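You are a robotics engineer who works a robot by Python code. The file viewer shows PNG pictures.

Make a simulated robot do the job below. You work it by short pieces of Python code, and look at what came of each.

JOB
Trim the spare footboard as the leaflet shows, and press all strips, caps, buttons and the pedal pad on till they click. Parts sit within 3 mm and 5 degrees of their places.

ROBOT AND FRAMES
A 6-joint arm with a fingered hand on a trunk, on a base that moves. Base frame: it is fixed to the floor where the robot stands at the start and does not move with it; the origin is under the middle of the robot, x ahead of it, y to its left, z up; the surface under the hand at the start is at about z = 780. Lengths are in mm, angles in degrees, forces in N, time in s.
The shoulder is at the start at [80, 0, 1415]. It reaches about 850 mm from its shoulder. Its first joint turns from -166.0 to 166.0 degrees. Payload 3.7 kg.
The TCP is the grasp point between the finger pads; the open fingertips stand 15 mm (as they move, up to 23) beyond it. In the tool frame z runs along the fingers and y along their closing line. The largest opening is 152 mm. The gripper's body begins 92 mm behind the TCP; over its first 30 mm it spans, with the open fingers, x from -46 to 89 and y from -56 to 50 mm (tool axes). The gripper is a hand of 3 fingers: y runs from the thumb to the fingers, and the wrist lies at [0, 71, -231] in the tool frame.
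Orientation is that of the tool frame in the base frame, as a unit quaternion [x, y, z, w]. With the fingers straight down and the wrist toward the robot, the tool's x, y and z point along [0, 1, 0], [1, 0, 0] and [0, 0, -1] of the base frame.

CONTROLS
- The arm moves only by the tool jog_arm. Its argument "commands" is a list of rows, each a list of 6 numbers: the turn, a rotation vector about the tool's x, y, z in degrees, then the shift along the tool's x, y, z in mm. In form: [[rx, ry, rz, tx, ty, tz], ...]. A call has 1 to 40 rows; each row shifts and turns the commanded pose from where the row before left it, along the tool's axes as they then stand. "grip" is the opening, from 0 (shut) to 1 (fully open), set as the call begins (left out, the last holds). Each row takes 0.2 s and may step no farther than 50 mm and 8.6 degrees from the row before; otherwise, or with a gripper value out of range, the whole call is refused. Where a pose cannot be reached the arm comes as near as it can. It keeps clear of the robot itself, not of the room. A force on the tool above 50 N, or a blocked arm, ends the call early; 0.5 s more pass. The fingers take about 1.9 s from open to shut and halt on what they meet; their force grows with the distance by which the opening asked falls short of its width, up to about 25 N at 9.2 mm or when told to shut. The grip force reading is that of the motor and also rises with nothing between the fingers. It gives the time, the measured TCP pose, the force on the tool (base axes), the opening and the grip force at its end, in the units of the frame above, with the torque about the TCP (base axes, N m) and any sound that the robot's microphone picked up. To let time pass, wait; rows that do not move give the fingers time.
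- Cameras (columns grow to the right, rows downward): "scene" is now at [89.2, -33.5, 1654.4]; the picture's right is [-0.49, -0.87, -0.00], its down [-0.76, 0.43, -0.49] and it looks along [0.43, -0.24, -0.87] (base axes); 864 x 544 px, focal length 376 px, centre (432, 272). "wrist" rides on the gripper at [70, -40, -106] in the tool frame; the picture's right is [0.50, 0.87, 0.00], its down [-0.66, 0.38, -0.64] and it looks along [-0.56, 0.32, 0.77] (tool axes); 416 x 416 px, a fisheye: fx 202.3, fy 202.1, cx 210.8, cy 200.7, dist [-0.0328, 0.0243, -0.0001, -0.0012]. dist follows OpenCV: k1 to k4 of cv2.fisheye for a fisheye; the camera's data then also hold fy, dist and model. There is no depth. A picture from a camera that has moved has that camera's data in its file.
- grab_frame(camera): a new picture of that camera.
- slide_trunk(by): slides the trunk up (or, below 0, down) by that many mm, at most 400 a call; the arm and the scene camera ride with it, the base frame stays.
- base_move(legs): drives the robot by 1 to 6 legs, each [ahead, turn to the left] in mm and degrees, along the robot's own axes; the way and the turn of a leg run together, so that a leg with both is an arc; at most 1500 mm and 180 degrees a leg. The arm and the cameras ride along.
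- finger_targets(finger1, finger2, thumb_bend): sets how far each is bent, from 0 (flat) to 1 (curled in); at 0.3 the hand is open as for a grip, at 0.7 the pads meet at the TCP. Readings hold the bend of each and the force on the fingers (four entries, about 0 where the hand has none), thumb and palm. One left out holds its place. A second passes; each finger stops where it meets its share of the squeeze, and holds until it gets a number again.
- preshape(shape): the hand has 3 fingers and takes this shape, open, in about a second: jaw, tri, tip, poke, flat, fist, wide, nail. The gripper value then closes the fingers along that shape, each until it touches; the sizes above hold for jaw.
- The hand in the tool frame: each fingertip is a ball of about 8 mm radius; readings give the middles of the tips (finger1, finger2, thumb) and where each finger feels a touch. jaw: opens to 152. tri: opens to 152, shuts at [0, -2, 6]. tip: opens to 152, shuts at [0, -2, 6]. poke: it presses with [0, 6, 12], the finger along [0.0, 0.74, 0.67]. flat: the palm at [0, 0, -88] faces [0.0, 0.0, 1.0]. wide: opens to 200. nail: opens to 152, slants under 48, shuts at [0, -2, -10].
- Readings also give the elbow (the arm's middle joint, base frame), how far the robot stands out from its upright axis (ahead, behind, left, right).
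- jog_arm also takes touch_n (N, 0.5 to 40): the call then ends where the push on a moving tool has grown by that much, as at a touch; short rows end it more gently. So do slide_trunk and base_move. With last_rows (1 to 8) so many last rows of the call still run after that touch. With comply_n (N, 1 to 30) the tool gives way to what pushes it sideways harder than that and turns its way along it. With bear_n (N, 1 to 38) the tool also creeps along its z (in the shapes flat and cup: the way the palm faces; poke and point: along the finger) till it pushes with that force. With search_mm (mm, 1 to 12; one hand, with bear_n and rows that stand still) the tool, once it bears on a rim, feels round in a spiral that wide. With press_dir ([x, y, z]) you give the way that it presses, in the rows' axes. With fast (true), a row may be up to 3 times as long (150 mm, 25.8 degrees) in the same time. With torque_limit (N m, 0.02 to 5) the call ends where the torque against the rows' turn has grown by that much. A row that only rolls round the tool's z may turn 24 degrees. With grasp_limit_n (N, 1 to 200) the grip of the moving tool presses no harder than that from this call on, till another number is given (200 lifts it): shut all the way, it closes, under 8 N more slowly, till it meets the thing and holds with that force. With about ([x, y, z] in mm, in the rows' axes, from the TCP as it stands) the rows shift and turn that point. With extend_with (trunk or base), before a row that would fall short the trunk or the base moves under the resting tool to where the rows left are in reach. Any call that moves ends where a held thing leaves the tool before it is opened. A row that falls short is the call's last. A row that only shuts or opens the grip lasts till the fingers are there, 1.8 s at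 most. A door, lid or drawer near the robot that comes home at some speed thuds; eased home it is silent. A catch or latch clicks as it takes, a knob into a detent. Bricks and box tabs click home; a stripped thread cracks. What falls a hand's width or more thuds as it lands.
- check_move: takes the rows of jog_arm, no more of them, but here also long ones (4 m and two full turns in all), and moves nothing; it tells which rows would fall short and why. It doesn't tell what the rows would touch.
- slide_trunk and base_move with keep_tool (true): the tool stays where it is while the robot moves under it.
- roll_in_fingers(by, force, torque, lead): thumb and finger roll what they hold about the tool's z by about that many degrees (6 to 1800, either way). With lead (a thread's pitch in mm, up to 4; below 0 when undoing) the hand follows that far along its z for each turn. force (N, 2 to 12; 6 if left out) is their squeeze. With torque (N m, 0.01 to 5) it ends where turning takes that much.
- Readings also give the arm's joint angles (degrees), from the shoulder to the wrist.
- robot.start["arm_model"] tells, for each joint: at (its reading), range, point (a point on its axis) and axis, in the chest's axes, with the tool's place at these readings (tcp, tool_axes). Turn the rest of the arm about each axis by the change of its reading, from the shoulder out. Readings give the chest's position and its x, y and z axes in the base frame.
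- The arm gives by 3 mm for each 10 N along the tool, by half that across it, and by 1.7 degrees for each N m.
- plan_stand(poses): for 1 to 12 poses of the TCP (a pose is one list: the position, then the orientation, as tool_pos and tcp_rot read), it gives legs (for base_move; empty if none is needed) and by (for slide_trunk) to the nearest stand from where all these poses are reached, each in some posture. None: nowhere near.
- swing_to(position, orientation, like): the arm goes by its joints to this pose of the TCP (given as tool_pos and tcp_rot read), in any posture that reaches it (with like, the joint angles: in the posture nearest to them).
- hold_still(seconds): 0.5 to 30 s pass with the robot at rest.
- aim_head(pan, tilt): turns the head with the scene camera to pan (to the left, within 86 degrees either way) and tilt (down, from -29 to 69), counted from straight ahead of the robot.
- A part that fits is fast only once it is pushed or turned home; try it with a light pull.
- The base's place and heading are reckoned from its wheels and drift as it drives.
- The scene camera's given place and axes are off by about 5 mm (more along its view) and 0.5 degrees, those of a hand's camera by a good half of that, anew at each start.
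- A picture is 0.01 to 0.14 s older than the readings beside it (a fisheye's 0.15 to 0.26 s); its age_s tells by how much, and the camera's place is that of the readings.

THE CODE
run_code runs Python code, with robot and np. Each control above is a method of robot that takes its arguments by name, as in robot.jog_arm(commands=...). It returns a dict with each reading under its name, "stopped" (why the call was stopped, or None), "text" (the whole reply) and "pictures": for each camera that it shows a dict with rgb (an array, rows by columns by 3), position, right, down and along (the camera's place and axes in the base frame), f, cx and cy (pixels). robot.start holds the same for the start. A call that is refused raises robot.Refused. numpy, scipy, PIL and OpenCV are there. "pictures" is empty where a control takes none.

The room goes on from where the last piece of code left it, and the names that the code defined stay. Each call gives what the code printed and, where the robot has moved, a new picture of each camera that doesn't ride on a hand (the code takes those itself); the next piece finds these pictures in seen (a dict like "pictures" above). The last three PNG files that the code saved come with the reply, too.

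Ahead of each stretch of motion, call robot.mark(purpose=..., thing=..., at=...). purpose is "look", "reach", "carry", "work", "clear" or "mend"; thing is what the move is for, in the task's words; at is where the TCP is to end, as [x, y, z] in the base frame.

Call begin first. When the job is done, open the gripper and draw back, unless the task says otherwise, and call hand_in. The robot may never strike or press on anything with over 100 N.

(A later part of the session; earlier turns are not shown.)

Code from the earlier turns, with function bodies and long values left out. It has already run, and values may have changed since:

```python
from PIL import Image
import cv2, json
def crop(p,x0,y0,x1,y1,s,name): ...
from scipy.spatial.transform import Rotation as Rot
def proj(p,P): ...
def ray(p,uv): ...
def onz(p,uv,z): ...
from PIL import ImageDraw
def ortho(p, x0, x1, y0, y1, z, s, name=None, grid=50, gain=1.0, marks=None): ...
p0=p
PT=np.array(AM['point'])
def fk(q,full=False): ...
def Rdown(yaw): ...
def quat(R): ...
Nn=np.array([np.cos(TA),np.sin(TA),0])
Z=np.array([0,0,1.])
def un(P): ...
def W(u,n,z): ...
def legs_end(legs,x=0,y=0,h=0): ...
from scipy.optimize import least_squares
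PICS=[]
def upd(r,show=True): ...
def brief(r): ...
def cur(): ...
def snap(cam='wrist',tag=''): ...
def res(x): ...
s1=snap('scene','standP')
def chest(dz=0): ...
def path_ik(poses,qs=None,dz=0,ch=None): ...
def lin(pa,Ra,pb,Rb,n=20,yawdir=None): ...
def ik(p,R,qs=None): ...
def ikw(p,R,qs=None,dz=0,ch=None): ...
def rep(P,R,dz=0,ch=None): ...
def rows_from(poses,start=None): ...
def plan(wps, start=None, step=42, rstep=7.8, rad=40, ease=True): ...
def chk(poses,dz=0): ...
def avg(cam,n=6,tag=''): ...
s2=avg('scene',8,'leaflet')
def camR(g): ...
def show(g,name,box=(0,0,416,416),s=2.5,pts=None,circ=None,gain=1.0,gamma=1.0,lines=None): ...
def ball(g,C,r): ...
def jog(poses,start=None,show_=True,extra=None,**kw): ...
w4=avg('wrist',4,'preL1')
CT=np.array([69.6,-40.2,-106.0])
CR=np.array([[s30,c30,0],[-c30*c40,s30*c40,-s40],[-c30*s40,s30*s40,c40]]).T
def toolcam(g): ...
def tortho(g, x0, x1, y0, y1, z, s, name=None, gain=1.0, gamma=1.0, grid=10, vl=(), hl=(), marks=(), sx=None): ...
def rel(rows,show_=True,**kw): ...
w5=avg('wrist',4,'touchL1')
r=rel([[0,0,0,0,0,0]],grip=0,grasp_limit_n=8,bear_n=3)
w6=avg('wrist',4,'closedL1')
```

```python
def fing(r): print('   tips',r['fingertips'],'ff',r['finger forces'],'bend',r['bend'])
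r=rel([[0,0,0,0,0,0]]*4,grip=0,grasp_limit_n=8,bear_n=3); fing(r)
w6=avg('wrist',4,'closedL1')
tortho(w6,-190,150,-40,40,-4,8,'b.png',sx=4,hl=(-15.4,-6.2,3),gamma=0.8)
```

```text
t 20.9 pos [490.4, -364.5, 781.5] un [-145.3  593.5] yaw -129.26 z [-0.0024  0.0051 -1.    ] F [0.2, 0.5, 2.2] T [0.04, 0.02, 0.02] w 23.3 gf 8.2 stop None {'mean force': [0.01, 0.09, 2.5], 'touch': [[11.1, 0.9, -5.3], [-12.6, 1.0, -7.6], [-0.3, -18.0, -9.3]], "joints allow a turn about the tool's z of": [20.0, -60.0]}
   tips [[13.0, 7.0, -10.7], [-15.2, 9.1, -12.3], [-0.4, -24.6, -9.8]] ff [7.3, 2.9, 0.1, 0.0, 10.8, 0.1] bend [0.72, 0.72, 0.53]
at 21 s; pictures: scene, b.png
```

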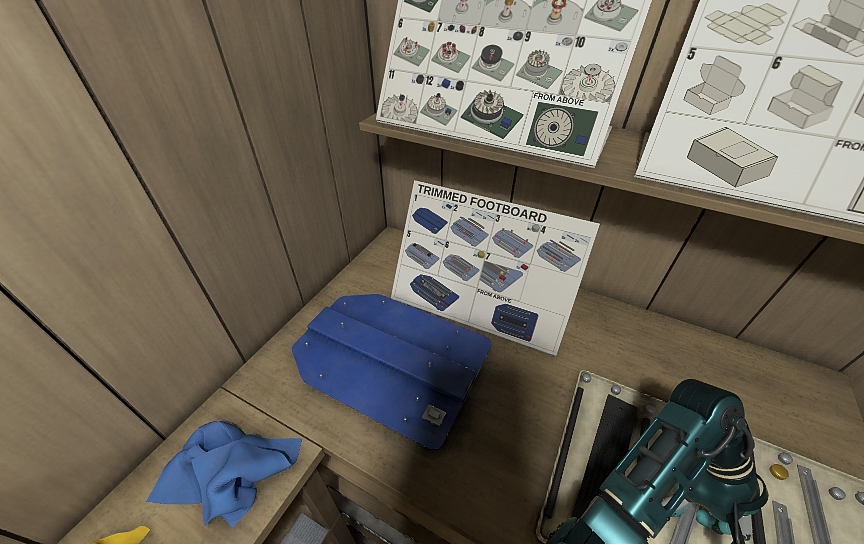

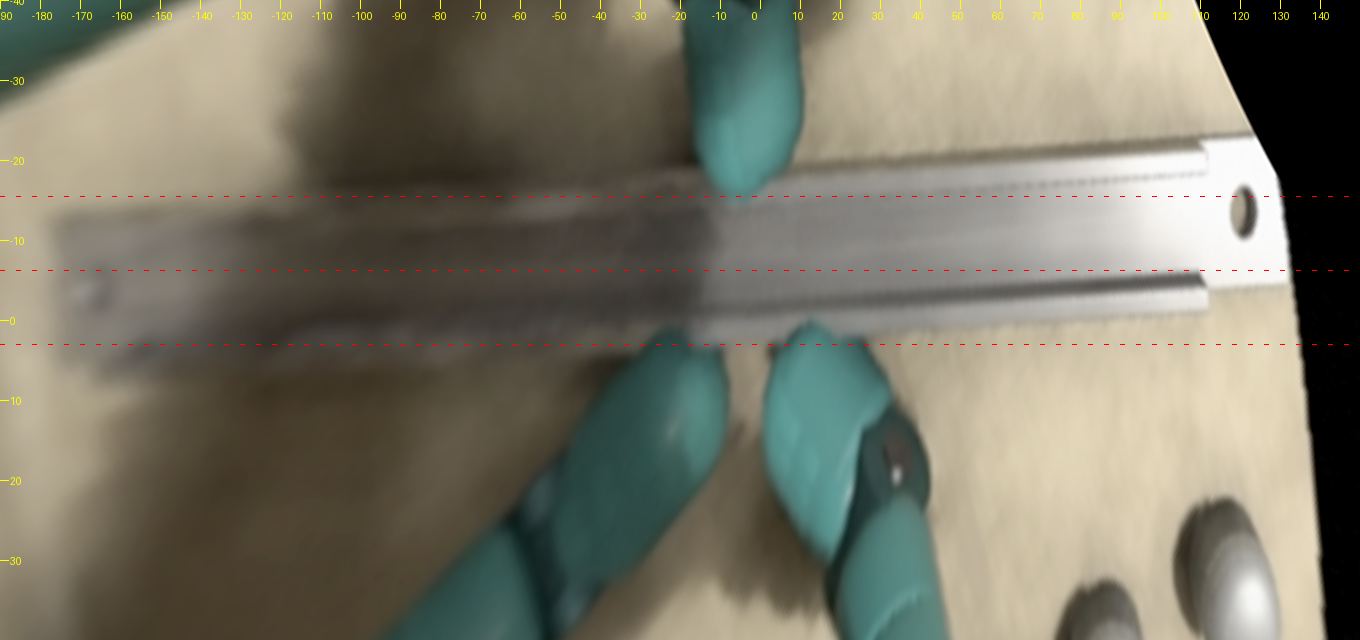

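```python
robot.mark(purpose='carry',thing='long metal strip',at=W(460,562,815).round().tolist())
r=rel([[0,0,0,0,0,-5],[0,0,0,0,0,-8],[0,0,0,0,0,-10],[0,0,0,0,0,-12],[0,0,0,0,0,-12],[0,0,0,0,0,-8]]); fing(r)
w7=avg('wrist',4,'liftL1')
show(w7,'a.png')
tortho(w7,-220,150,-40,40,-4,8,'b.png',sx=3.7,hl=(-15.4,-6.2,3),gamma=0.8)
```

```text
t 22.6 pos [489.9, -363.8, 834.3] un [-144.8  592.8] yaw -129.26 z [-0.0018  0.007  -1.    ] F [0.0, 0.7, -1.7] T [0.05, -0.01, 0.02] w 22.5 gf 8.0 stop None {'touch': [[10.8, 0.4, -5.4], [-11.9, 1.2, -4.3], [0.2, -18.1, -7.5]], "joints allow a turn about the tool's z of": [0.0, -60.0]}
   tips [[12.4, 6.6, -10.5], [-14.3, 8.2, -12.4], [-0.4, -24.6, -9.8]] ff [7.6, 2.7, 0.1, 0.0, 10.1, 0.0] bend [0.73, 0.72, 0.53]
at 23 s; pictures: scene, a.png, b.png
```

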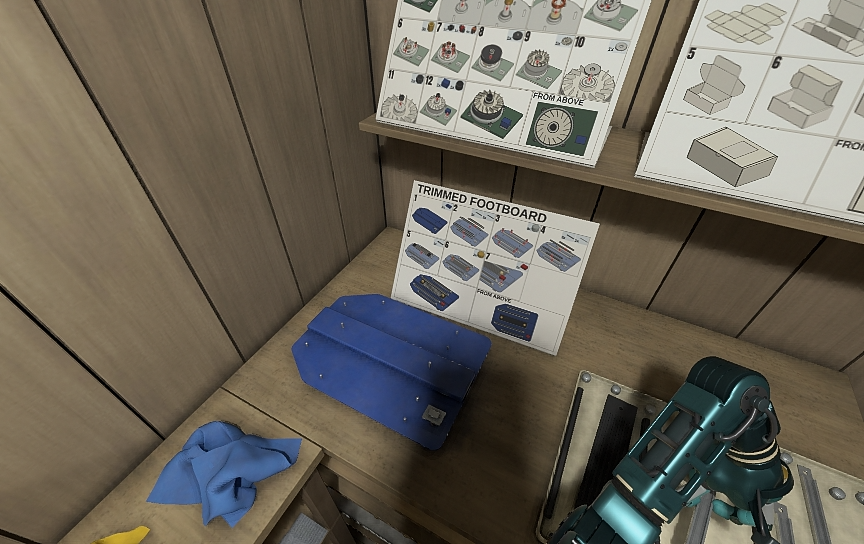

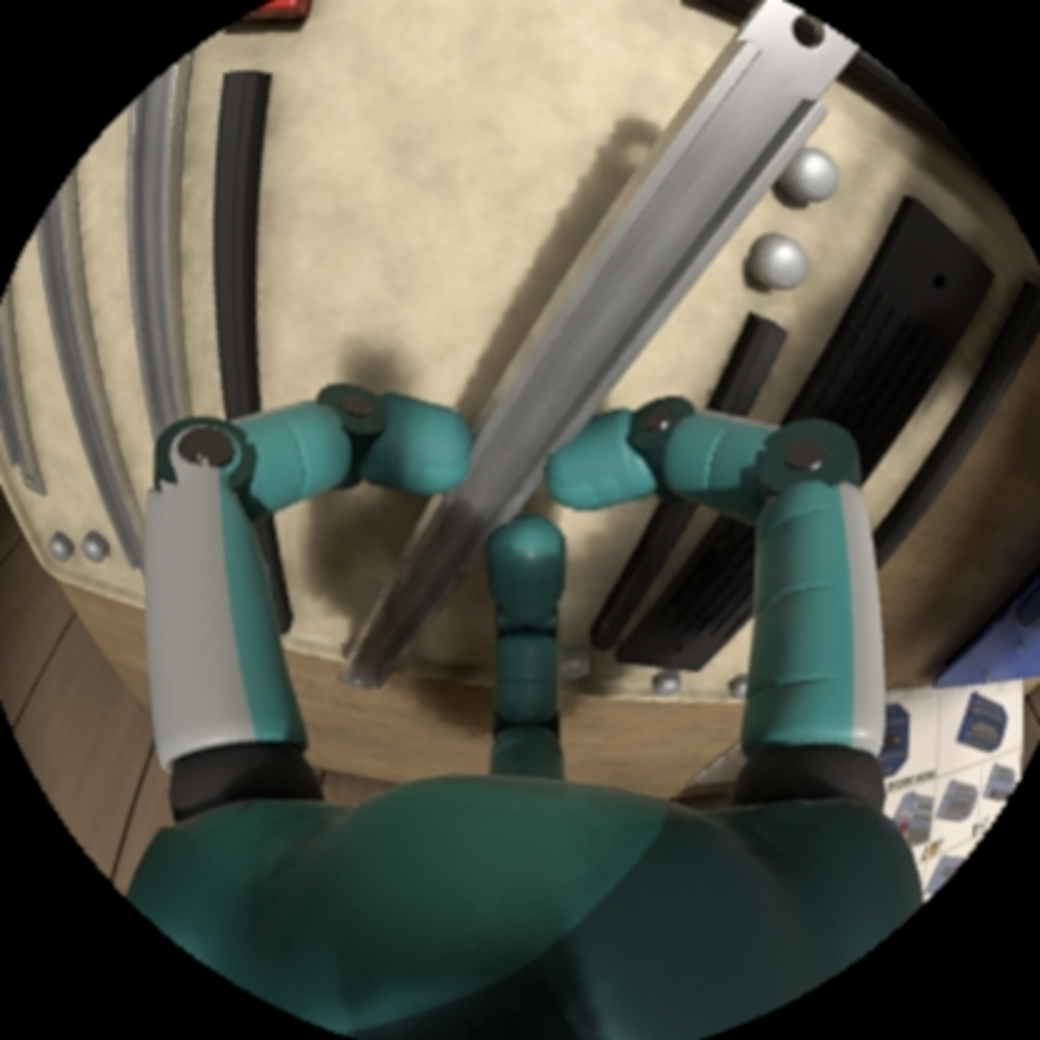

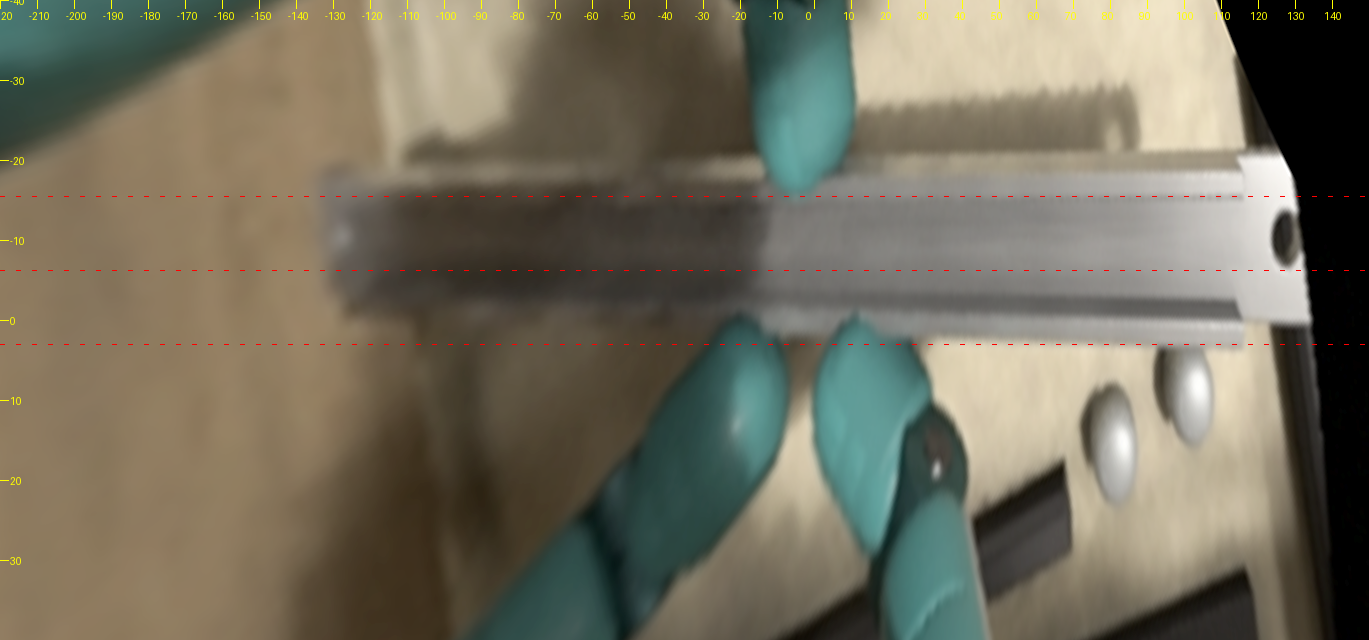

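```python
def lim_map(z,dz=0):
    for d in (400,440,480,520,560,600):
        s=''
        for relyaw in (-15,-30,-50,-70,-90):
            c,A=chest(dz); sh=c+A@PT[1]; P=np.array([sh[0]+d*Nn[0],sh[1]+d*Nn[1],z])
            q,e,pts=ikw(P,Rdown(-23+relyaw),None,dz); s+=' | J6 %d J7 %d e%d ez%d'%(q[5],q[6],e,pts[2][2])
        print(d,s)
lim_map(870)
# leaflet corners from two scene views
def tri(obs):
    A=np.zeros((3,3)); b=np.zeros(3)
    for g,uv in obs:
        d=ray(g,np.array(uv,float)); M=np.eye(3)-np.outer(d,d); A+=M; b+=M@g['position']
    P=np.linalg.solve(A,b); return P,[ (proj(g,P)-uv).round(1).tolist() for g,uv in obs]
for nm,o in [('TL',[(p0,(172,119)),(s1,(28,254)),(s2,(414,181))]),('TR',[(p0,(347,101)),(s1,(243,168)),(s2,(599.5,223))]),('BR',[(p0,(367,213)),(s1,(304,275)),(s2,(556,354))]),('shelfL',[(p0,(77,88)),(s2,(359,125))])]:
    P,e=tri(o); print(nm,un(P).round(),P[2].round(),e)
```

```text
400  | J6 -105 J7 -169 e0 ez908 | J6 -107 J7 -158 e0 ez911 | J6 -113 J7 -144 e0 ez917 | J6 -114 J7 -130 e19 ez918 | J6 -114 J7 -115 e54 ez915
440  | J6 -101 J7 -168 e0 ez923 | J6 -103 J7 -156 e0 ez926 | J6 -108 J7 -142 e0 ez933 | J6 -114 J7 -127 e5 ez942 | J6 -114 J7 -112 e41 ez941
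480  | J6 -96 J7 -167 e0 ez940 | J6 -98 J7 -155 e0 ez944 | J6 -104 J7 -139 e0 ez953 | J6 -111 J7 -124 e0 ez965 | J6 -114 J7 -108 e24 ez976
520  | J6 -90 J7 -166 e0 ez960 | J6 -93 J7 -153 e0 ez965 | J6 -99 J7 -136 e0 ez976 | J6 -106 J7 -119 e0 ez992 | J6 -114 J7 -102 e0 ez1013
560  | J6 -84 J7 -165 e0 ez986 | J6 -87 J7 -151 e0 ez992 | J6 -92 J7 -133 e0 ez1006 | J6 -100 J7 -114 e0 ez1027 | J6 -107 J7 -95 e0 ez1058
600  | J6 -76 J7 -164 e0 ez1019 | J6 -79 J7 -148 e0 ez1027 | J6 -84 J7 -128 e0 ez1048 | J6 -90 J7 -107 e0 ez1084 | J6 -90 J7 -82 e5 ez1151
TL [550. 943.] 1033.0 [[-0.4, 1.2], [-2.0, -0.1], [1.7, 0.0]]
TR [121. 957.] 1037.0 [[0.1, 1.1], [-1.7, -0.7], [1.3, 0.4]]
BR [115. 807.] 774.0 [[-0.2, 1.0], [-1.4, -0.6], [1.4, 0.6]]
shelfL [626. 853.] 1186.0 [[-1.6, 0.4], [1.4, 0.1]]
at 23 s; pictures: none, as the robot has not moved
```

```python
ps=plan([(W(-110,610,862),Rdown(-118)),(W(170,645,878),Rdown(-58)),(W(400,575,872),Rdown(-28)),(W(456,556,850),Rdown(-23))],step=36,rstep=7,rad=90)
o=chk(ps); print(len(ps)); print(robot.check_move(commands=rows_from(ps))['text'])
```

```text
max err 0.0 J6min -113 J7 -146..-120 J4min 89 elbow zmin 934 (n 392)
20
every row is in reach
fingertips at the last pose, as now bent (base frame): [[677.0, 195.0, 859.0], [686.0, 220.0, 861.0], [710.0, 194.0, 859.0]]
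at 23 s; pictures: scene
```

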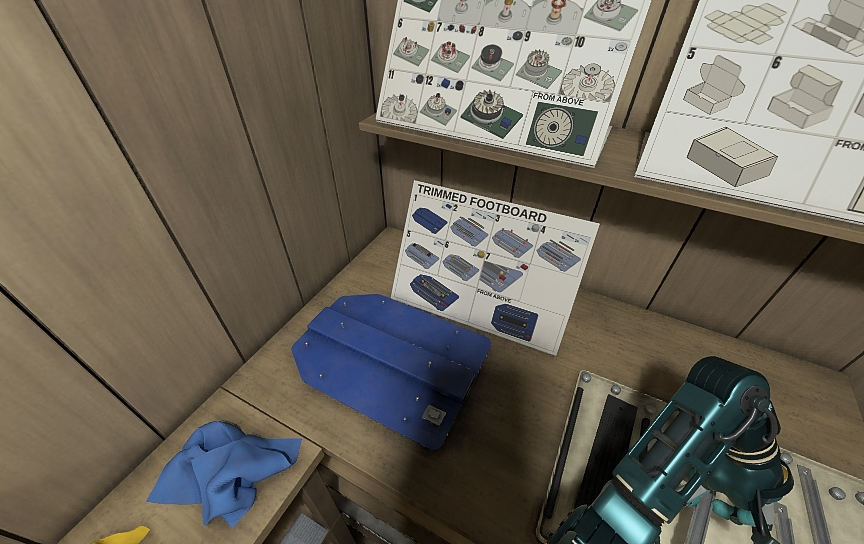

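```python
ps=plan([(W(-110,610,862),Rdown(-118)),(W(170,645,880),Rdown(-58)),(W(420,570,878),Rdown(-26))],step=36,rstep=7,rad=90)
r=jog(ps); fing(r)
w8=avg('wrist',4,'boardA')
s3=avg('scene',4,'boardA')
show(w8,'a.png',gamma=0.8)
ortho(w8,520,960,-100,420,790,2.5,'b.png',gain=1.3)
tortho(w8,-220,150,-40,40,-4,8,'c.png',sx=3.7,hl=(-15.4,-6.2,3),gamma=0.8)
```

```text
t 26.9 pos [688.0, 167.9, 876.9] un [422.1 568.7] yaw -26.09 z [-0.0023 -0.0038 -1.    ] F [0.1, -0.7, -0.2] T [0.02, -0.03, 0.01] w 22.2 gf 8.1 stop None {'touch': [[10.6, 0.4, -6.6], [-12.0, 2.4, -3.9], [1.6, -18.0, -7.2]], "joints allow a turn about the tool's z of": [30.0, -30.0]}
   tips [[12.4, 6.6, -10.5], [-15.2, 8.7, -12.1], [-0.4, -24.6, -9.8]] ff [6.5, 2.2, 0.1, 0.1, 8.6, 0.0] bend [0.73, 0.72, 0.53]
at 27 s; pictures: scene, a.png, b.png, c.png
```

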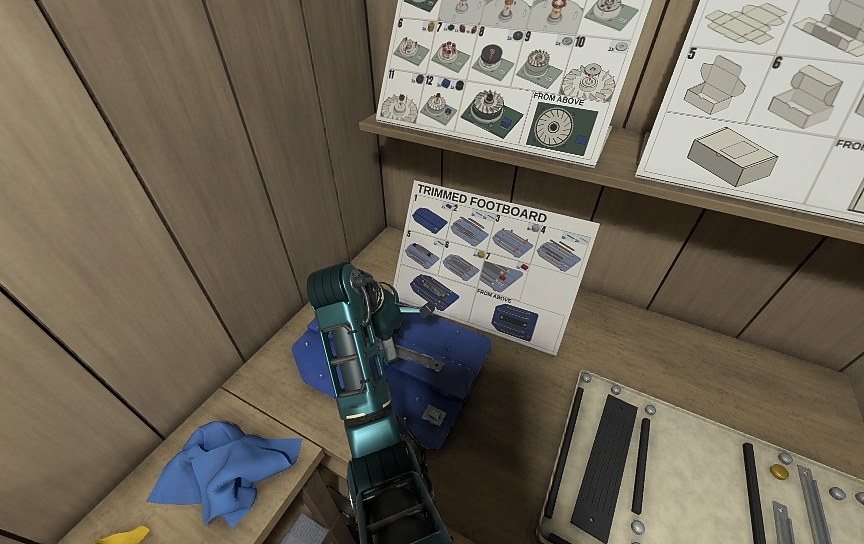

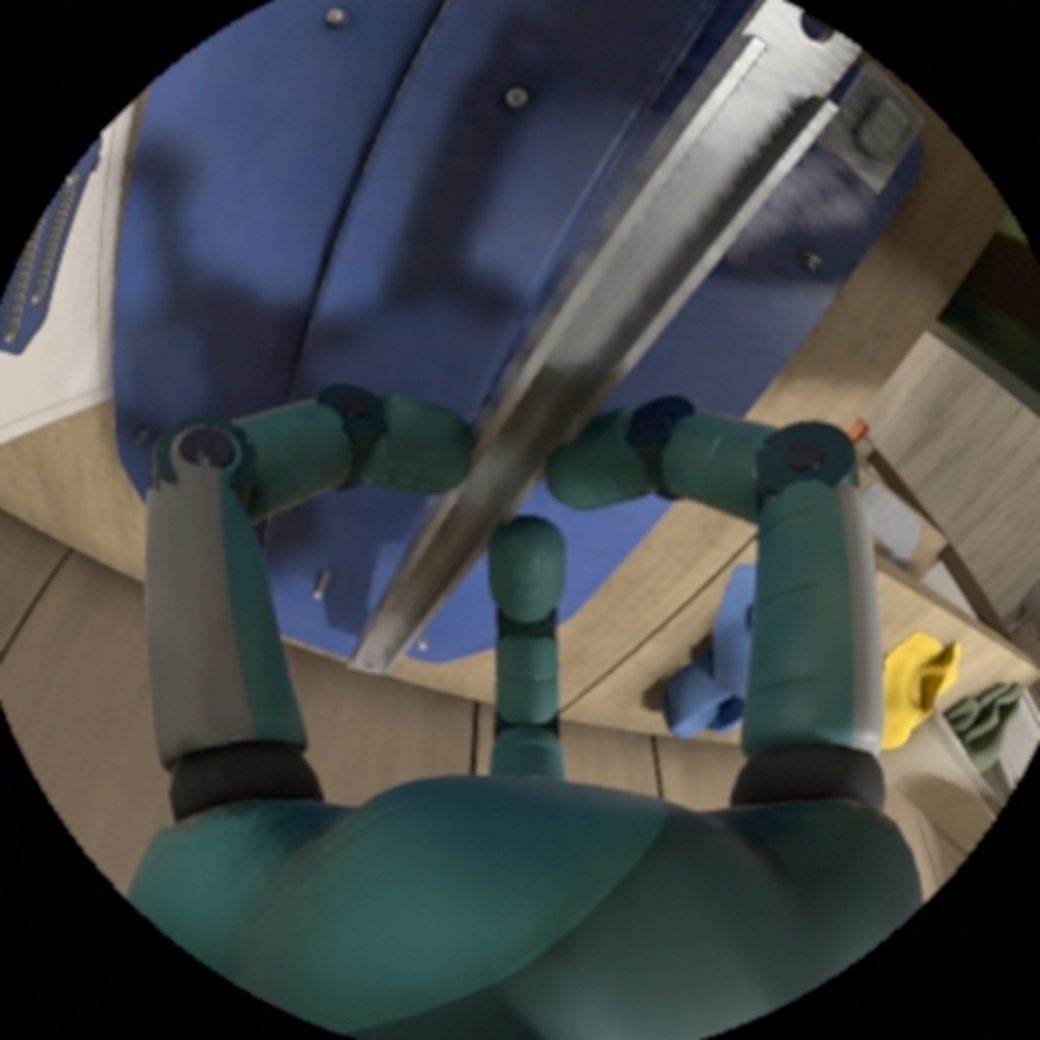

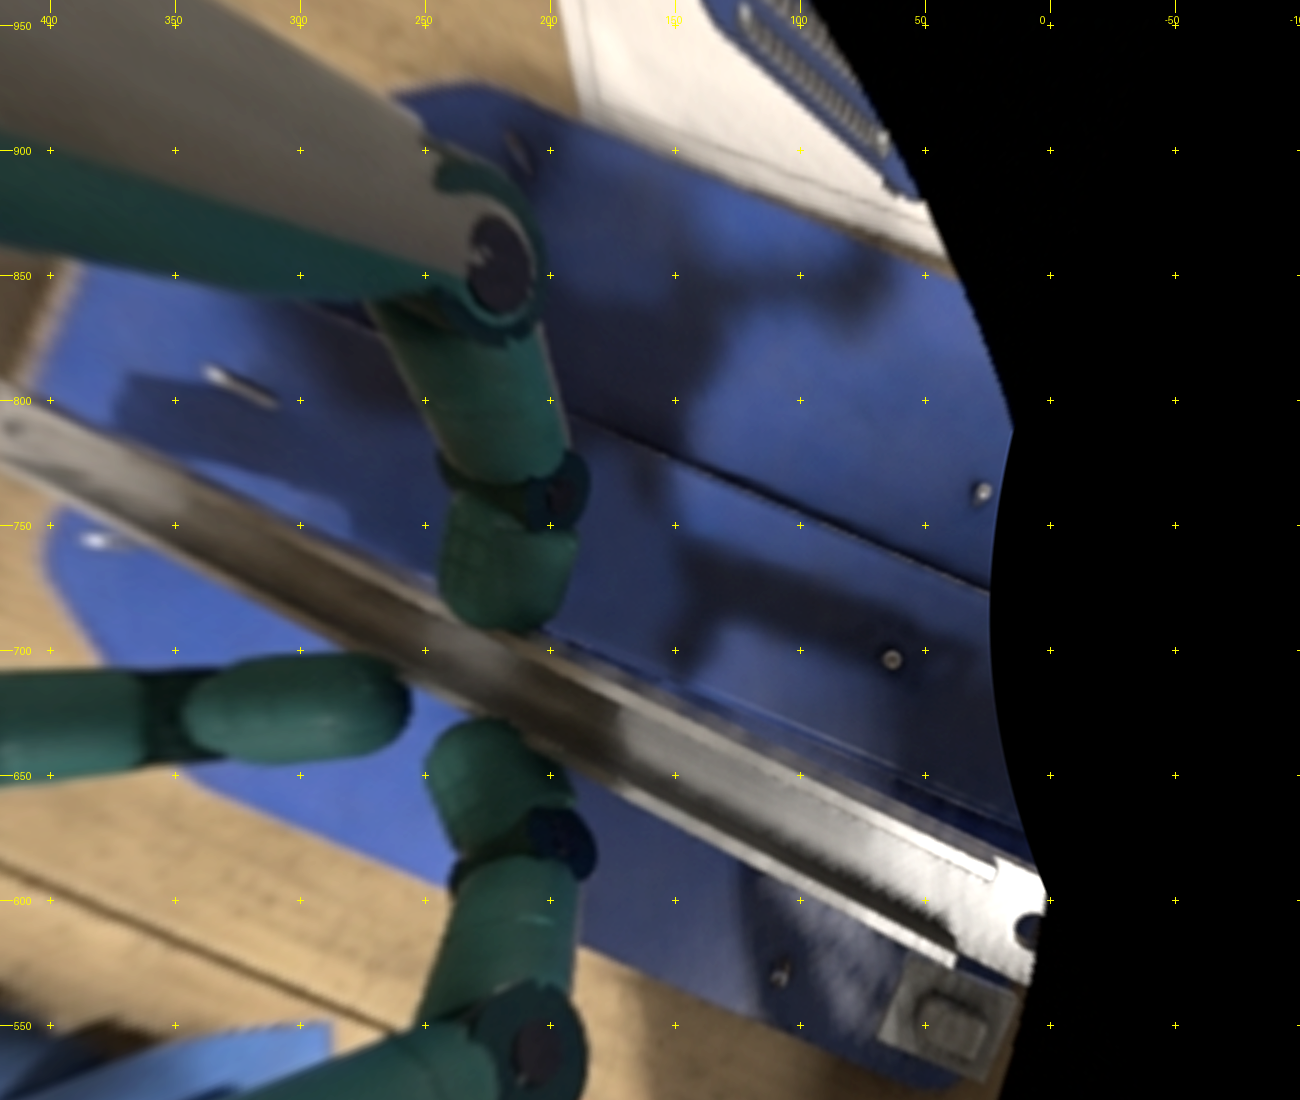

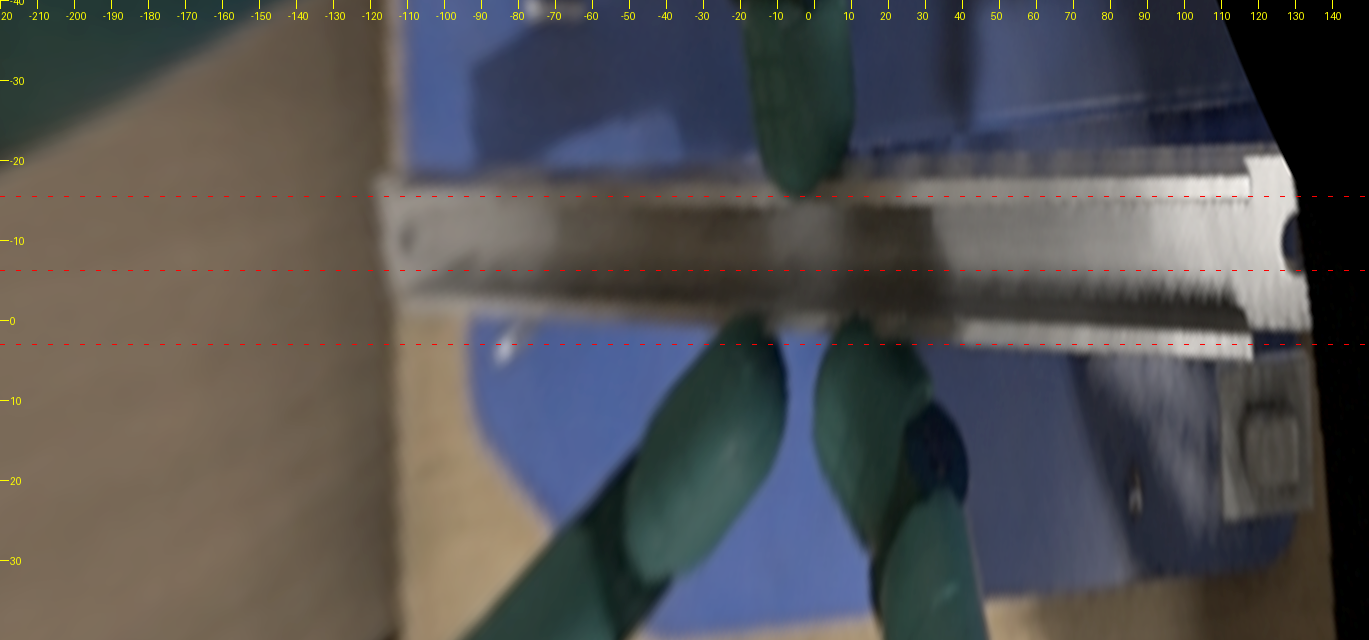

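```python
def tiles(g,cs,name,half=14,s=12,gamma=0.8,gain=1.0,pts=None,cols=4):
    ims=[]
    for c in cs:
        x0,y0=int(round(c[0]))-half,int(round(c[1]))-half
        pad=cv2.copyMakeBorder(g['rgb'],60,60,60,60,cv2.BORDER_CONSTANT)
        im=pad[y0+60:y0+60+2*half,x0+60:x0+60+2*half].astype(float)
        im=np.clip(255*(im*gain/255)**gamma,0,255).astype(np.uint8)
        I=Image.fromarray(im).resize((2*half*s,2*half*s),Image.BICUBIC); d=ImageDraw.Draw(I)
        for k in range(x0,x0+2*half):
            if k%5==0: d.line([((k-x0+.5)*s,0),((k-x0+.5)*s,6)],fill=(255,255,0)); d.text(((k-x0+.5)*s-8,7),str(k),fill=(255,255,0))
        for k in range(y0,y0+2*half):
            if k%5==0: d.line([(0,(k-y0+.5)*s),(6,(k-y0+.5)*s)],fill=(255,255,0)); d.text((8,(k-y0+.5)*s-5),str(k),fill=(255,255,0))
        for uv in (pts if pts is not None else []):
            uv=np.asarray(uv,float)
            if uv.ndim==1:
                u,v=(uv[0]-x0+.5)*s,(uv[1]-y0+.5)*s; d.line([(u-5,v),(u+5,v)],fill=(255,0,0)); d.line([(u,v-5),(u,v+5)],fill=(255,0,0))
            else: d.line([((a-x0+.5)*s,(b-y0+.5)*s) for a,b in uv],fill=(255,0,0))
        ims.append(I)
    n=len(ims); cols=min(cols,n); rws=(n+cols-1)//cols; w_=2*half*s
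    O=Image.new('RGB',(cols*(w_+4),rws*(w_+4)))
    for i,I in enumerate(ims): O.paste(I,((i%cols)*(w_+4),(i//cols)*(w_+4)))
    if name: O.save(name)
    return O
tiles(w8,[(134,10),(206,39),(325,104),(57,173),(128,233),(168,258),(148,264),(326,14)],'a.png')
sp=proj(s2,np.array([[905,211,790],[822,22,790],[891,307,790],[777,41,790],[826,297,790],[732,78,790],[762,362,790],[647,96,790],[683,304,790],[603,115,790]],float))
print(sp.round(1))
tiles(s2,sp,'b.png',half=8,s=16,cols=5)
```

```text
[[382.9 301.3]
 [456.7 331.9]
 [344.2 303.1]
 [447.6 347. ]
 [341.4 323.2]
 [429.4 362.8]
 [305.9 343.1]
 [416.8 398.2]
 [320.5 375.2]
 [404.5 418.4]]
at 27 s; pictures: a.png, b.png
```

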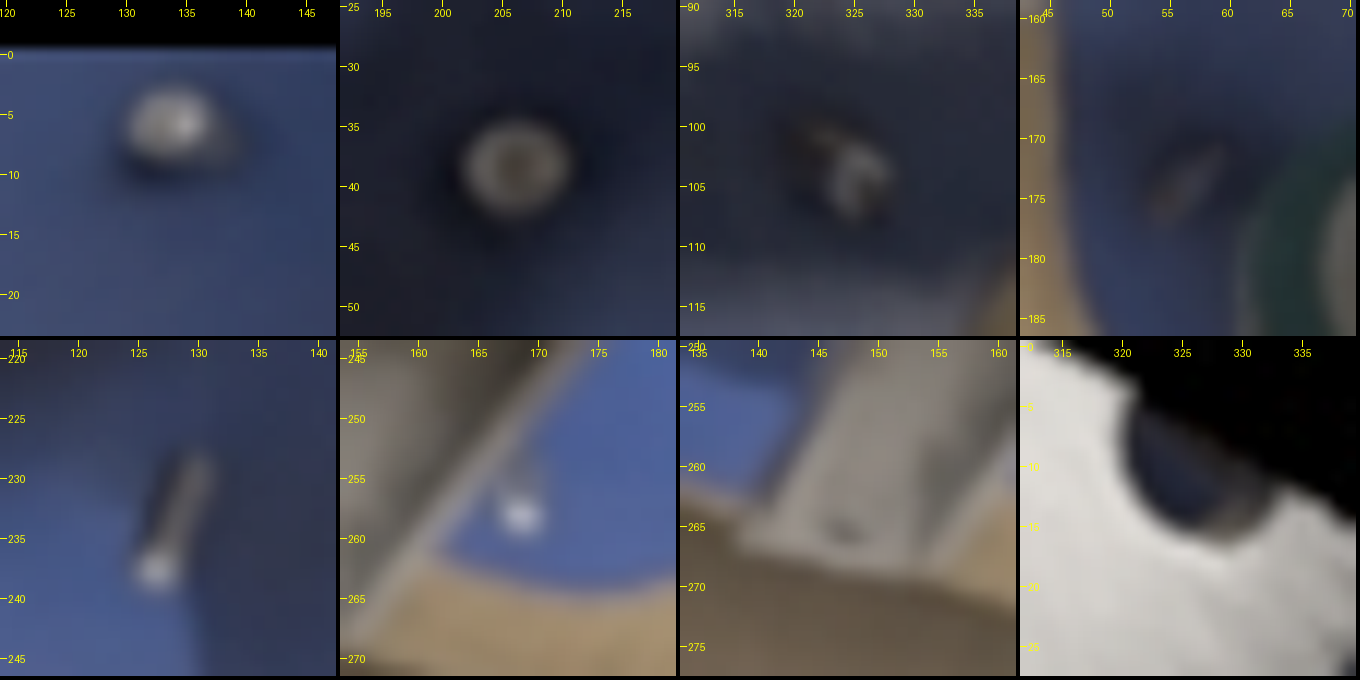

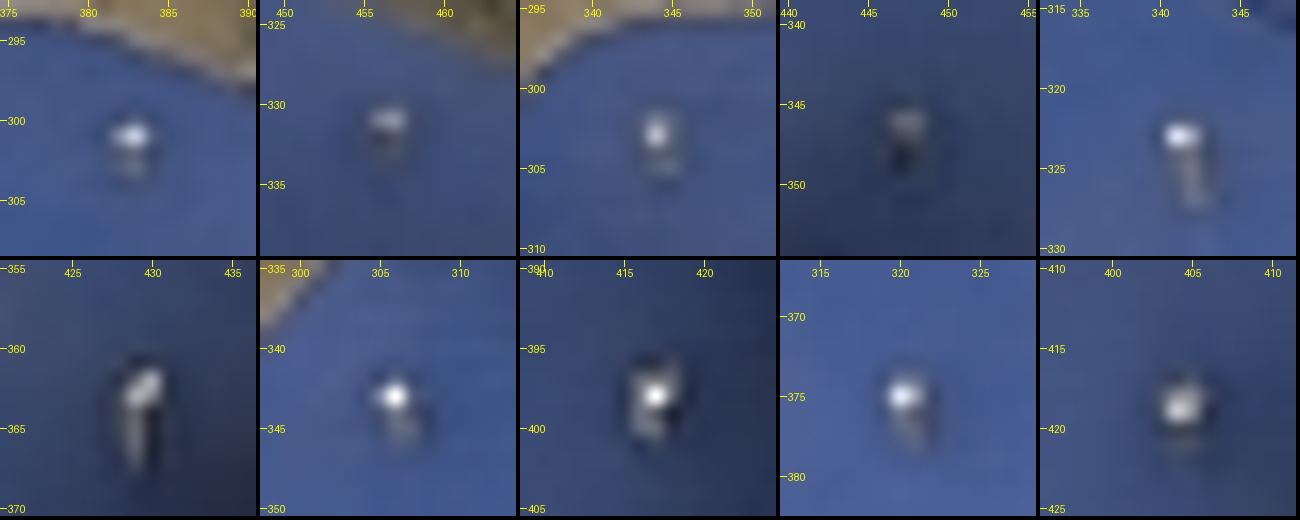

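```python
def given_he():
    ws=[g for g in PICS if g['cam']=='wrist']
    t=np.mean([g['tR'].T@(g['position']-g['tp']) for g in ws],0)
    R=Rot.from_matrix([g['tR'].T@camR(g) for g in ws]).mean().as_matrix()
    return t,R,np.std([g['tR'].T@(g['position']-g['tp']) for g in ws],0),np.degrees(np.std([Rot.from_matrix(R.T@g['tR'].T@camR(g)).as_rotvec() for g in ws],0))
gt,gR,a_,b_=given_he(); print(gt,np.degrees(Rot.from_matrix(gR@CR.T).as_rotvec()),a_,b_)
CT0=CT.copy(); CR0=CR.copy()
def toolpose(g):
    # mean of the tool reading and the camera reading
    R2=camR(g)@gR.T; R=Rot.from_matrix([g['tR'],R2]).mean().as_matrix()
    p2=g['position']-R@gt
    return 0.6*g['tp']+0.4*p2,R
NAMES=['FOL','FOR','FIL','FIR','CL','CR','NIL','NIR','NOL','NOR']
def board_pts(G):
    Ll,Ls,hi,ho,c0,c1,ch,so=G
    return {'FOL':[so+Ls,ho,0],'FOR':[so,ho,0],'FIL':[Ll,hi,0],'FIR':[0,hi,0],'CL':[c1,0,ch],'CR':[c0,0,ch],'NIL':[Ll,-hi,0],'NIR':[0,-hi,0],'NOL':[so+Ls,-ho,0],'NOR':[so,-ho,0]}
def bw(B,q):
    th=np.radians(B[3]); n=np.array([np.cos(th),np.sin(th),0]); u=np.array([-np.sin(th),np.cos(th),0]); q=np.asarray(q,float)
    return B[:3]+q[...,0:1]*u+q[...,1:2]*n+q[...,2:3]*Z
def mkcam(g,pos,R):
    h={k:g[k] for k in ('f','cx','cy','fy','dist','model','rgb') if k in g}; h['position']=pos; h['right'],h['down'],h['along']=R.T; return h
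rv=lambda v:Rot.from_rotvec(np.radians(v)).as_matrix()
OBS={}   # pic id -> {name:(u,v,sigma)}
OBS[s2['id']]={k:(*v,0.35) for k,v in zip(NAMES,[(382.8,301.1),(456.5,331.2),(344.1,302.7),(447.4,346.4),(341.4,323.0),(429.4,362.6),(305.9,343.0),(416.9,397.9),(320.2,375.0),(404.3,418.3)])}
OBS[w8['id']]={'FIR':(133.2,6.0,.4),'CR':(206.2,38.4,.3),'NOR':(325.6,104.6,.5),'FOL':(54.8,175.2,.9),'CL':(126.5,237.6,.4),'NIL':(168.6,258.0,.4)}
EPOCH={}  # pic id -> epoch (board pose index)
BB={0:np.array([700,50,815,-23.])}; GG=np.array([284,202,68,116,20,250,22,0.]); HE=np.zeros(6); DP={}
GPRI=[(0,284,1.5),(7,0,0.5)]
def ba(verbose=True,he_sig=(1.5,1.5,1.0,.3,.3,.3),ids=None):
    global GG,HE,CT,CR
    ids=ids or sorted(OBS); eps=sorted({EPOCH.get(i,0) for i in ids})
    x0=np.r_[HE,GG,np.concatenate([BB[e] for e in eps]),np.concatenate([DP.get(i,np.zeros(6)) for i in ids])]
    ng=len(GG); o1=6+ng; o2=o1+4*len(eps)
    TP={i:toolpose(PICS[i]) for i in ids if PICS[i]['cam']=='wrist'}
    def cams(x,i,k):
        g=PICS[i]; d=x[o2+6*k:o2+6*k+6]
        if g['cam']=='wrist':
            p,R=TP[i]; p=p+d[:3]; R=rv(d[3:])@R
            return mkcam(g,p+R@(CT0+x[:3]),R@rv(x[3:6])@CR0),np.r_[d[:3]/0.7,d[3:]/0.14]
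        return mkcam(g,g['position']+d[:3],rv(d[3:])@camR(g)),np.r_[d[:3]/5,d[3:]/0.4]
    def f(x,det=False):
        G=x[6:o1]; bp=board_pts(G); out=[x[:6]/he_sig,[(G[i]-v)/s for i,v,s in GPRI]]; D={}
        for k,i in enumerate(ids):
            e=eps.index(EPOCH.get(i,0)); B=x[o1+4*e:o1+4*e+4]
            h,pr=cams(x,i,k); out.append(pr); ob=OBS[i]
            uv=proj(h,bw(B,np.array([bp[n] for n in ob]))); M=np.array(list(ob.values()))
            rr=uv-M[:,:2]; out.append((rr/M[:,2:3]).ravel()); D[i]={n:r_.round(1).tolist() for n,r_ in zip(ob,rr)}
        return D if det else np.concatenate(out)
    s=least_squares(f,x0,loss='soft_l1',f_scale=2); x=s.x
    sd=np.sqrt(np.diag(np.linalg.pinv(s.jac.T@s.jac)))
    HE=x[:6]; GG=x[6:o1]; CT=CT0+HE[:3]; CR=rv(HE[3:])@CR0
    for e_,e in enumerate(eps): BB[e]=x[o1+4*e_:o1+4*e_+4]
    for k,i in enumerate(ids): DP[i]=x[o2+6*k:o2+6*k+6]
    if verbose:
        print('cost %.1f'%s.cost,'HE',HE.round(2),sd[:6].round(2)); print('G',GG.round(2),sd[6:o1].round(2))
        for e_,e in enumerate(eps): print('B',e,BB[e].round(2),un(BB[e][:3]).round(1),sd[o1+4*e_:o1+4*e_+4].round(2))
        D=f(x,True)
        for i in ids[-4:]: print(i,PICS[i]['tag'],DP[i].round(2),D[i])
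def pose_of(g):
    p,R=toolpose(g); d=DP.get(g['id'],np.zeros(6)); return p+d[:3],rv(d[3:])@R
def wcam(g):
    p,R=pose_of(g); return mkcam(g,p+R@CT,R@CR)
ba()
bp=board_pts(GG)
for n in NAMES: P=bw(BB[0],bp[n]); print(n,P.round(1),un(P).round(1))
```

```text
[  70.93349094  -41.38075538 -106.67391759] [-0.02636068 -0.06609671 -0.02820852] [0.99007369 1.07015648 0.87574975] [0.09356441 0.06473149 0.08424994]
cost 5.6 HE [-0.41 -0.31  0.25  0.01 -0.13  0.07] [1.48 1.49 1.   0.22 0.21 0.25]
G [ 2.8185e+02  2.0054e+02  6.8840e+01  1.1707e+02  8.7900e+00  2.3254e+02
  2.2990e+01 -5.0000e-02] [1.7  1.4  0.55 0.84 0.37 1.75 0.89 0.36]
B 0 [693.71  63.03 812.26 -22.94] [327.7 614.7] [1.75 1.79 1.8  0.26]
7 leaflet [-5.9  -2.56  7.77 -0.2   0.25  0.03] {'FOL': [0.0, 0.1], 'FOR': [0.3, -0.0], 'FIL': [-0.0, -0.0], 'FIR': [0.2, 0.1], 'CL': [-0.1, 0.0], 'CR': [-0.1, -0.1], 'NIL': [-0.2, 0.1], 'NIR': [-0.0, -0.4], 'NOL': [0.0, -0.1], 'NOR': [-0.0, 0.2]}
15 boardA [ 0.1   0.05 -0.12  0.03 -0.01 -0.01] {'FIR': [0.0, -0.1], 'CR': [-0.0, -0.0], 'NOR': [-0.3, 0.2], 'FOL': [0.5, 0.2], 'CL': [0.0, -0.1], 'NIL': [0.1, 0.2]}
FOL [879.6 202.  812.3] [528. 732.]
FOR [801.5  17.4 812.3] [327.5 731.7]
FIL [866.9 295.8 812.3] [609.4 683.8]
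FIR [757.1  36.2 812.3] [327.6 683.5]
CL [784.3 277.2 835.3] [560.2 614.9]
CR [697.1  71.1 835.3] [336.5 614.7]
NIL [740.1 349.4 812.3] [609.6 546.2]
NIR [630.3  89.9 812.3] [327.8 545.8]
NOL [664.  293.3 812.3] [528.3 497.8]
NOR [585.9 108.6 812.3] [327.8 497.6]
at 27 s; pictures: none, as the robot has not moved
```

```python
from scipy.ndimage import map_coordinates, gaussian_filter1d
SG=dict(w=18.5,wi=13.3,h=5.8,t=1.6,e=11.0,a=10.6,r=3.25)
def strip_edges(Lh,G=None,xs=None,skip=()):
    G=G or SG; w,wi,h,t,e,a,r=[G[k] for k in ('w','wi','h','t','e','a','r')]
    E={}
    X=np.arange(-a-3,-Lh+a+3,-5.0)
    def line(y,z,X=X): return np.stack([X,np.full_like(X,y),np.full_like(X,z)],1),np.tile([1.,0,0],(len(X),1))
    E['mo']=line(-w/2,-h); E['mi']=line(-wi/2,-h); E['pi']=line(wi/2,-h); E['po']=line(w/2,-h); E['mb']=line(-w/2,t)
    Xt=np.arange(-a+5,e-1,2.0); E['tp']=line(w/2,0,Xt); E['tm']=line(-w/2,0,Xt)
    Xf=-Lh-np.arange(0,e-1,3.0); E['fp']=line(w/2,0,Xf)
    Y=np.arange(-w/2+2,w/2-1.9,2.0)
    E['end']=(np.stack([np.full_like(Y,e),Y,0*Y],1),np.tile([0,1.,0],(len(Y),1)))
    E['fend']=(np.stack([np.full_like(Y,-Lh-e),Y,0*Y],1),np.tile([0,1.,0],(len(Y),1)))
    th=np.linspace(0,2*np.pi,24,endpoint=False)
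    E['hole']=(np.stack([r*np.cos(th),r*np.sin(th),0*th],1),np.stack([-np.sin(th),np.cos(th),0*th],1))
    E['fhole']=(E['hole'][0]+[-Lh,0,0],E['hole'][1])
    return {k:v for k,v in E.items() if k not in skip}
def T6(x):  # pose -> (R,t): x=[tx,ty,tz,roll,pitch,yaw]
    return Rot.from_euler('xyz',x[3:6],degrees=True).as_matrix(),np.asarray(x[:3],float)
def app(x,P): R,t=T6(x); return np.asarray(P,float)@R.T+t
def valid_px(uv): return (np.hypot(uv[...,0]-210.8,uv[...,1]-200.7)<219)&(uv[...,0]>3)&(uv[...,0]<412)&(uv[...,1]>3)&(uv[...,1]<412)
def fingermask(g):
    im=cv2.GaussianBlur(g['rgb'].astype(np.float32),(0,0),1)
    R_,G_,B_=im[...,0],im[...,1],im[...,2]
    m=((G_>R_*1.22+2)&(G_>B_*0.86)).astype(np.uint8)
    return cv2.dilate(m,np.ones((7,7),np.uint8))>0
def edge_meas(g,h,P,T,rng=2.0,sign=0,minmag=2.0):
    uv=proj(h,P); tv=proj(h,P+0.5*T)-uv; tv/=np.linalg.norm(tv,axis=1,keepdims=True); nv=np.stack([-tv[:,1],tv[:,0]],1)
    s=np.arange(-rng-1,rng+1.01,0.125); im=g['rgb'].astype(np.float32); prof=0
    for k in (-1,0,1):
        q=uv[:,None]+s[None,:,None]*nv[:,None]+k*tv[:,None]
        prof=prof+np.stack([map_coordinates(im[...,c],[q[...,1],q[...,0]],order=1,mode='nearest') for c in range(3)],-1)/3
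    gr=gaussian_filter1d(prof,4,axis=1,order=1)*8
    mag=np.linalg.norm(gr,axis=-1)/1.73 if sign==0 else sign*gr.mean(-1)
    ins=np.abs(s)<=rng; mg=np.where(ins,mag,-1e9); j=mg.argmax(1); off=s[j]; m=mg.max(1)
    ok=(np.abs(off)<rng-0.1)&(m>minmag)&valid_px(uv)
    return uv+off[:,None]*nv,nv,ok,m
def fit_edges(g,h,efun,x0,prior,rngs=(3,2,1.5),signs={},fm=None,wts={},verbose=True):
    x=np.array(x0,float); fm=fingermask(g) if fm is None else fm
    for rg in rngs:
        M={}
        for k,(P,T) in efun(x).items():
            R,t=T6(x); q,nv,ok,m=edge_meas(g,h,P@R.T+t,T@R.T,rg,signs.get(k,0))
            qi=np.clip(np.round(q).astype(int),0,415); ok&=~fm[qi[:,1],qi[:,0]]
            M[k]=(q,nv,ok)
        def f(x,det=False):
            E=efun(x); o={k:(((proj(h,app(x,E[k][0]))-q)*nv).sum(1)[ok]) for k,(q,nv,ok) in M.items()}
            if det: return o
            return np.concatenate([v/0.4*wts.get(k,1) for k,v in o.items()]+[np.ravel(prior(x))])
        s=least_squares(f,x,loss='soft_l1',f_scale=1); x=s.x
    if verbose: print({k:(len(v),round(float(np.median(v)),2),round(float(v.std()),2)) for k,v in f(x,True).items() if len(v)})
    return x
def model_view(g,h,x,x0,x1,y0,y1,z,sx,s,name,gamma=0.8,gain=1,hl=(),vl=()):
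    R,t=T6(x); hh=dict(h); hh['position']=R.T@(h['position']-t)
    for k in ('right','down','along'): hh[k]=R.T@h[k]
    xs=x0+np.arange(int((x1-x0)*sx))/sx; ys=y0+np.arange(int((y1-y0)*s))/s; X,Y=np.meshgrid(xs,ys)
    uv=proj(hh,np.stack([X,Y,np.full_like(X,z)],-1)).astype(np.float32)
    im=cv2.remap(g['rgb'],uv[...,0],uv[...,1],cv2.INTER_CUBIC)
    I=Image.fromarray(np.clip(255*(im*gain/255.)**gamma,0,255).astype(np.uint8)); d=ImageDraw.Draw(I)
    for xx in np.arange(np.ceil(x0/10)*10,x1,10):
        u=(xx-x0)*sx; d.line([(u,0),(u,8)],fill=(255,255,0))
        if sx>=3 or xx%50==0: d.text((u-8,10),str(int(xx)),fill=(255,255,0))
    for y in np.arange(np.ceil(y0/5)*5,y1,5):
        v=(y-y0)*s; d.line([(0,v),(8,v)],fill=(255,255,0)); d.text((10,v-5),str(int(y)),fill=(255,255,0))
    def put(P,col=(255,0,0)):
        P=np.atleast_2d(P); dd=P-hh['position']; Q=hh['position']+dd*((z-hh['position'][2])/dd[:,2:3])
        for q in Q: u=(q[0]-x0)*sx; v=(q[1]-y0)*s; d.ellipse([u-1,v-1,u+1,v+1],fill=col)
    I.put=put
    return I
# geometry from the picture with the strip on the tray
h=toolcam(w5); KEYS=['w','wi','h','t','e','a','r']
def ef(x):
    G=dict(SG); G['w'],G['wi'],G['h'],G['e'],G['r']=x[6:11]; E=strip_edges(283,G,skip=('fhole','fend','fp'))
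    for k in ('mo','mi','pi','po','mb'): E[k]=(E[k][0][:24],E[k][1][:24])
    return E
def ef(x):
    w,wi,hh,e,r=x[6:11]; E=strip_edges(283,skip=('fhole','fend','fp')); o={}
    for k,(P,T) in E.items():
        P=P.copy()
        if k in('mo','po','mb','tp','tm'): P[:,1]=np.sign(P[:,1])*w/2
        if k in('mi','pi'): P[:,1]=np.sign(P[:,1])*wi/2
        if k in('mo','po','mi','pi'): P[:,2]=-hh
        if k=='end': P[:,0]=e
        if k=='hole': P*=r/SG['r']
        o[k]=(P,T)
    return o
x5=fit_edges(w5,h,ef,[121,-6,-3.9,0,0,0,18.5,13.3,5.8,11,3.25],lambda x:[(x[2]+3.9)/0.05,x[3]/0.1,(x[4]-0.25)/0.2],rngs=(1.5,1.5,1.2))
print(x5.round(2))
I=model_view(w5,h,x5,-310,20,-20,20,0,4,12,None)
for k,(P,T) in ef(x5).items(): I.put(P)
I.save('a.png')
```

```text
{'mo': (44, 0.07, 0.29), 'mi': (50, 0.02, 0.37), 'pi': (48, 0.04, 0.34), 'po': (37, -0.15, 0.43), 'mb': (48, 0.19, 0.68), 'tp': (8, 0.27, 0.08), 'tm': (6, -0.75, 0.02), 'hole': (24, 0.06, 0.25)}
[ 1.2036e+02 -6.5300e+00 -3.9000e+00  1.0000e-02 -2.6000e-01  3.8000e-01
  1.8820e+01  1.3460e+01  5.8300e+00  1.1920e+01  3.2800e+00]
at 27 s; pictures: a.png
```

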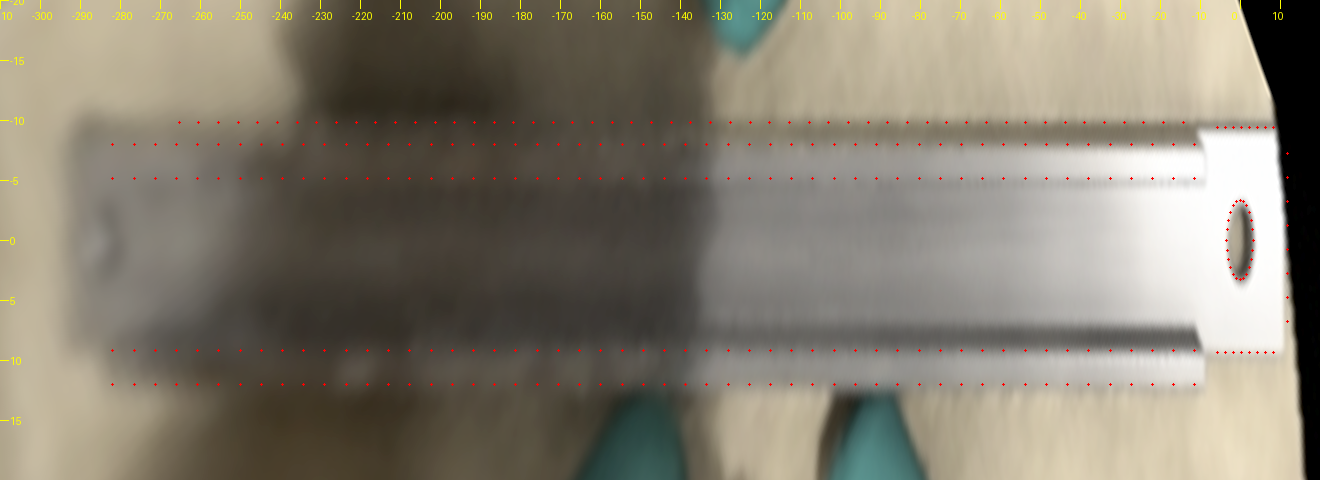

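```python
SG.update(w=18.8,wi=13.4,h=5.8,t=2.0,e=11.0,r=3.28)
def fit_strip(g,x0,Lh,zg=-4.0,skip=('fhole','mb','tm'),name='a.png',rngs=(3,2,1.5),zs=1.0,extra=None):
    h=toolcam(g)
    def prior(x):
        R,t=T6(x); s=-t[0]/R[0,0]; zc=t[2]+s*R[2,0]
        return np.r_[(zc-zg)/zs,x[3]/3.0,[] if extra is None else extra(x)]
    E=strip_edges(Lh,skip=skip)
    x=fit_edges(g,h,lambda x:E,x0,prior,rngs=rngs,wts={'fend':2,'hole':1.5})
    R,t=T6(x); s=-t[0]/R[0,0]
    print('strip pose',x.round(2),'near hole',t.round(1),'far hole',app(x,[-Lh,0,0]).round(1),'at fingers',app(x,[s,0,0]).round(1))
    if name:
        I=model_view(g,h,x,-Lh-28,22,-22,24,0,4,12,None)
        for k,(P,T) in strip_edges(Lh).items(): I.put(P)
        I.save(name)
    return x
xs8=fit_strip(w8,[118,-15,-25,0,10,-2.8],282)
```

```text
{'mo': (42, -0.03, 0.25), 'mi': (32, -0.02, 0.55), 'pi': (46, -0.01, 0.21), 'po': (23, -0.0, 0.23), 'tp': (3, 0.14, 0.0), 'fp': (4, 0.48, 0.37), 'fend': (8, 0.03, 0.12), 'hole': (5, 0.03, 0.09)}
strip pose [117.83 -16.04 -23.93   7.76   9.58  -2.55] near hole [117.8 -16.  -23.9] far hole [-160.    -3.7   23. ] at fingers [  0.  -10.8  -4. ]
at 27 s; pictures: a.png
```

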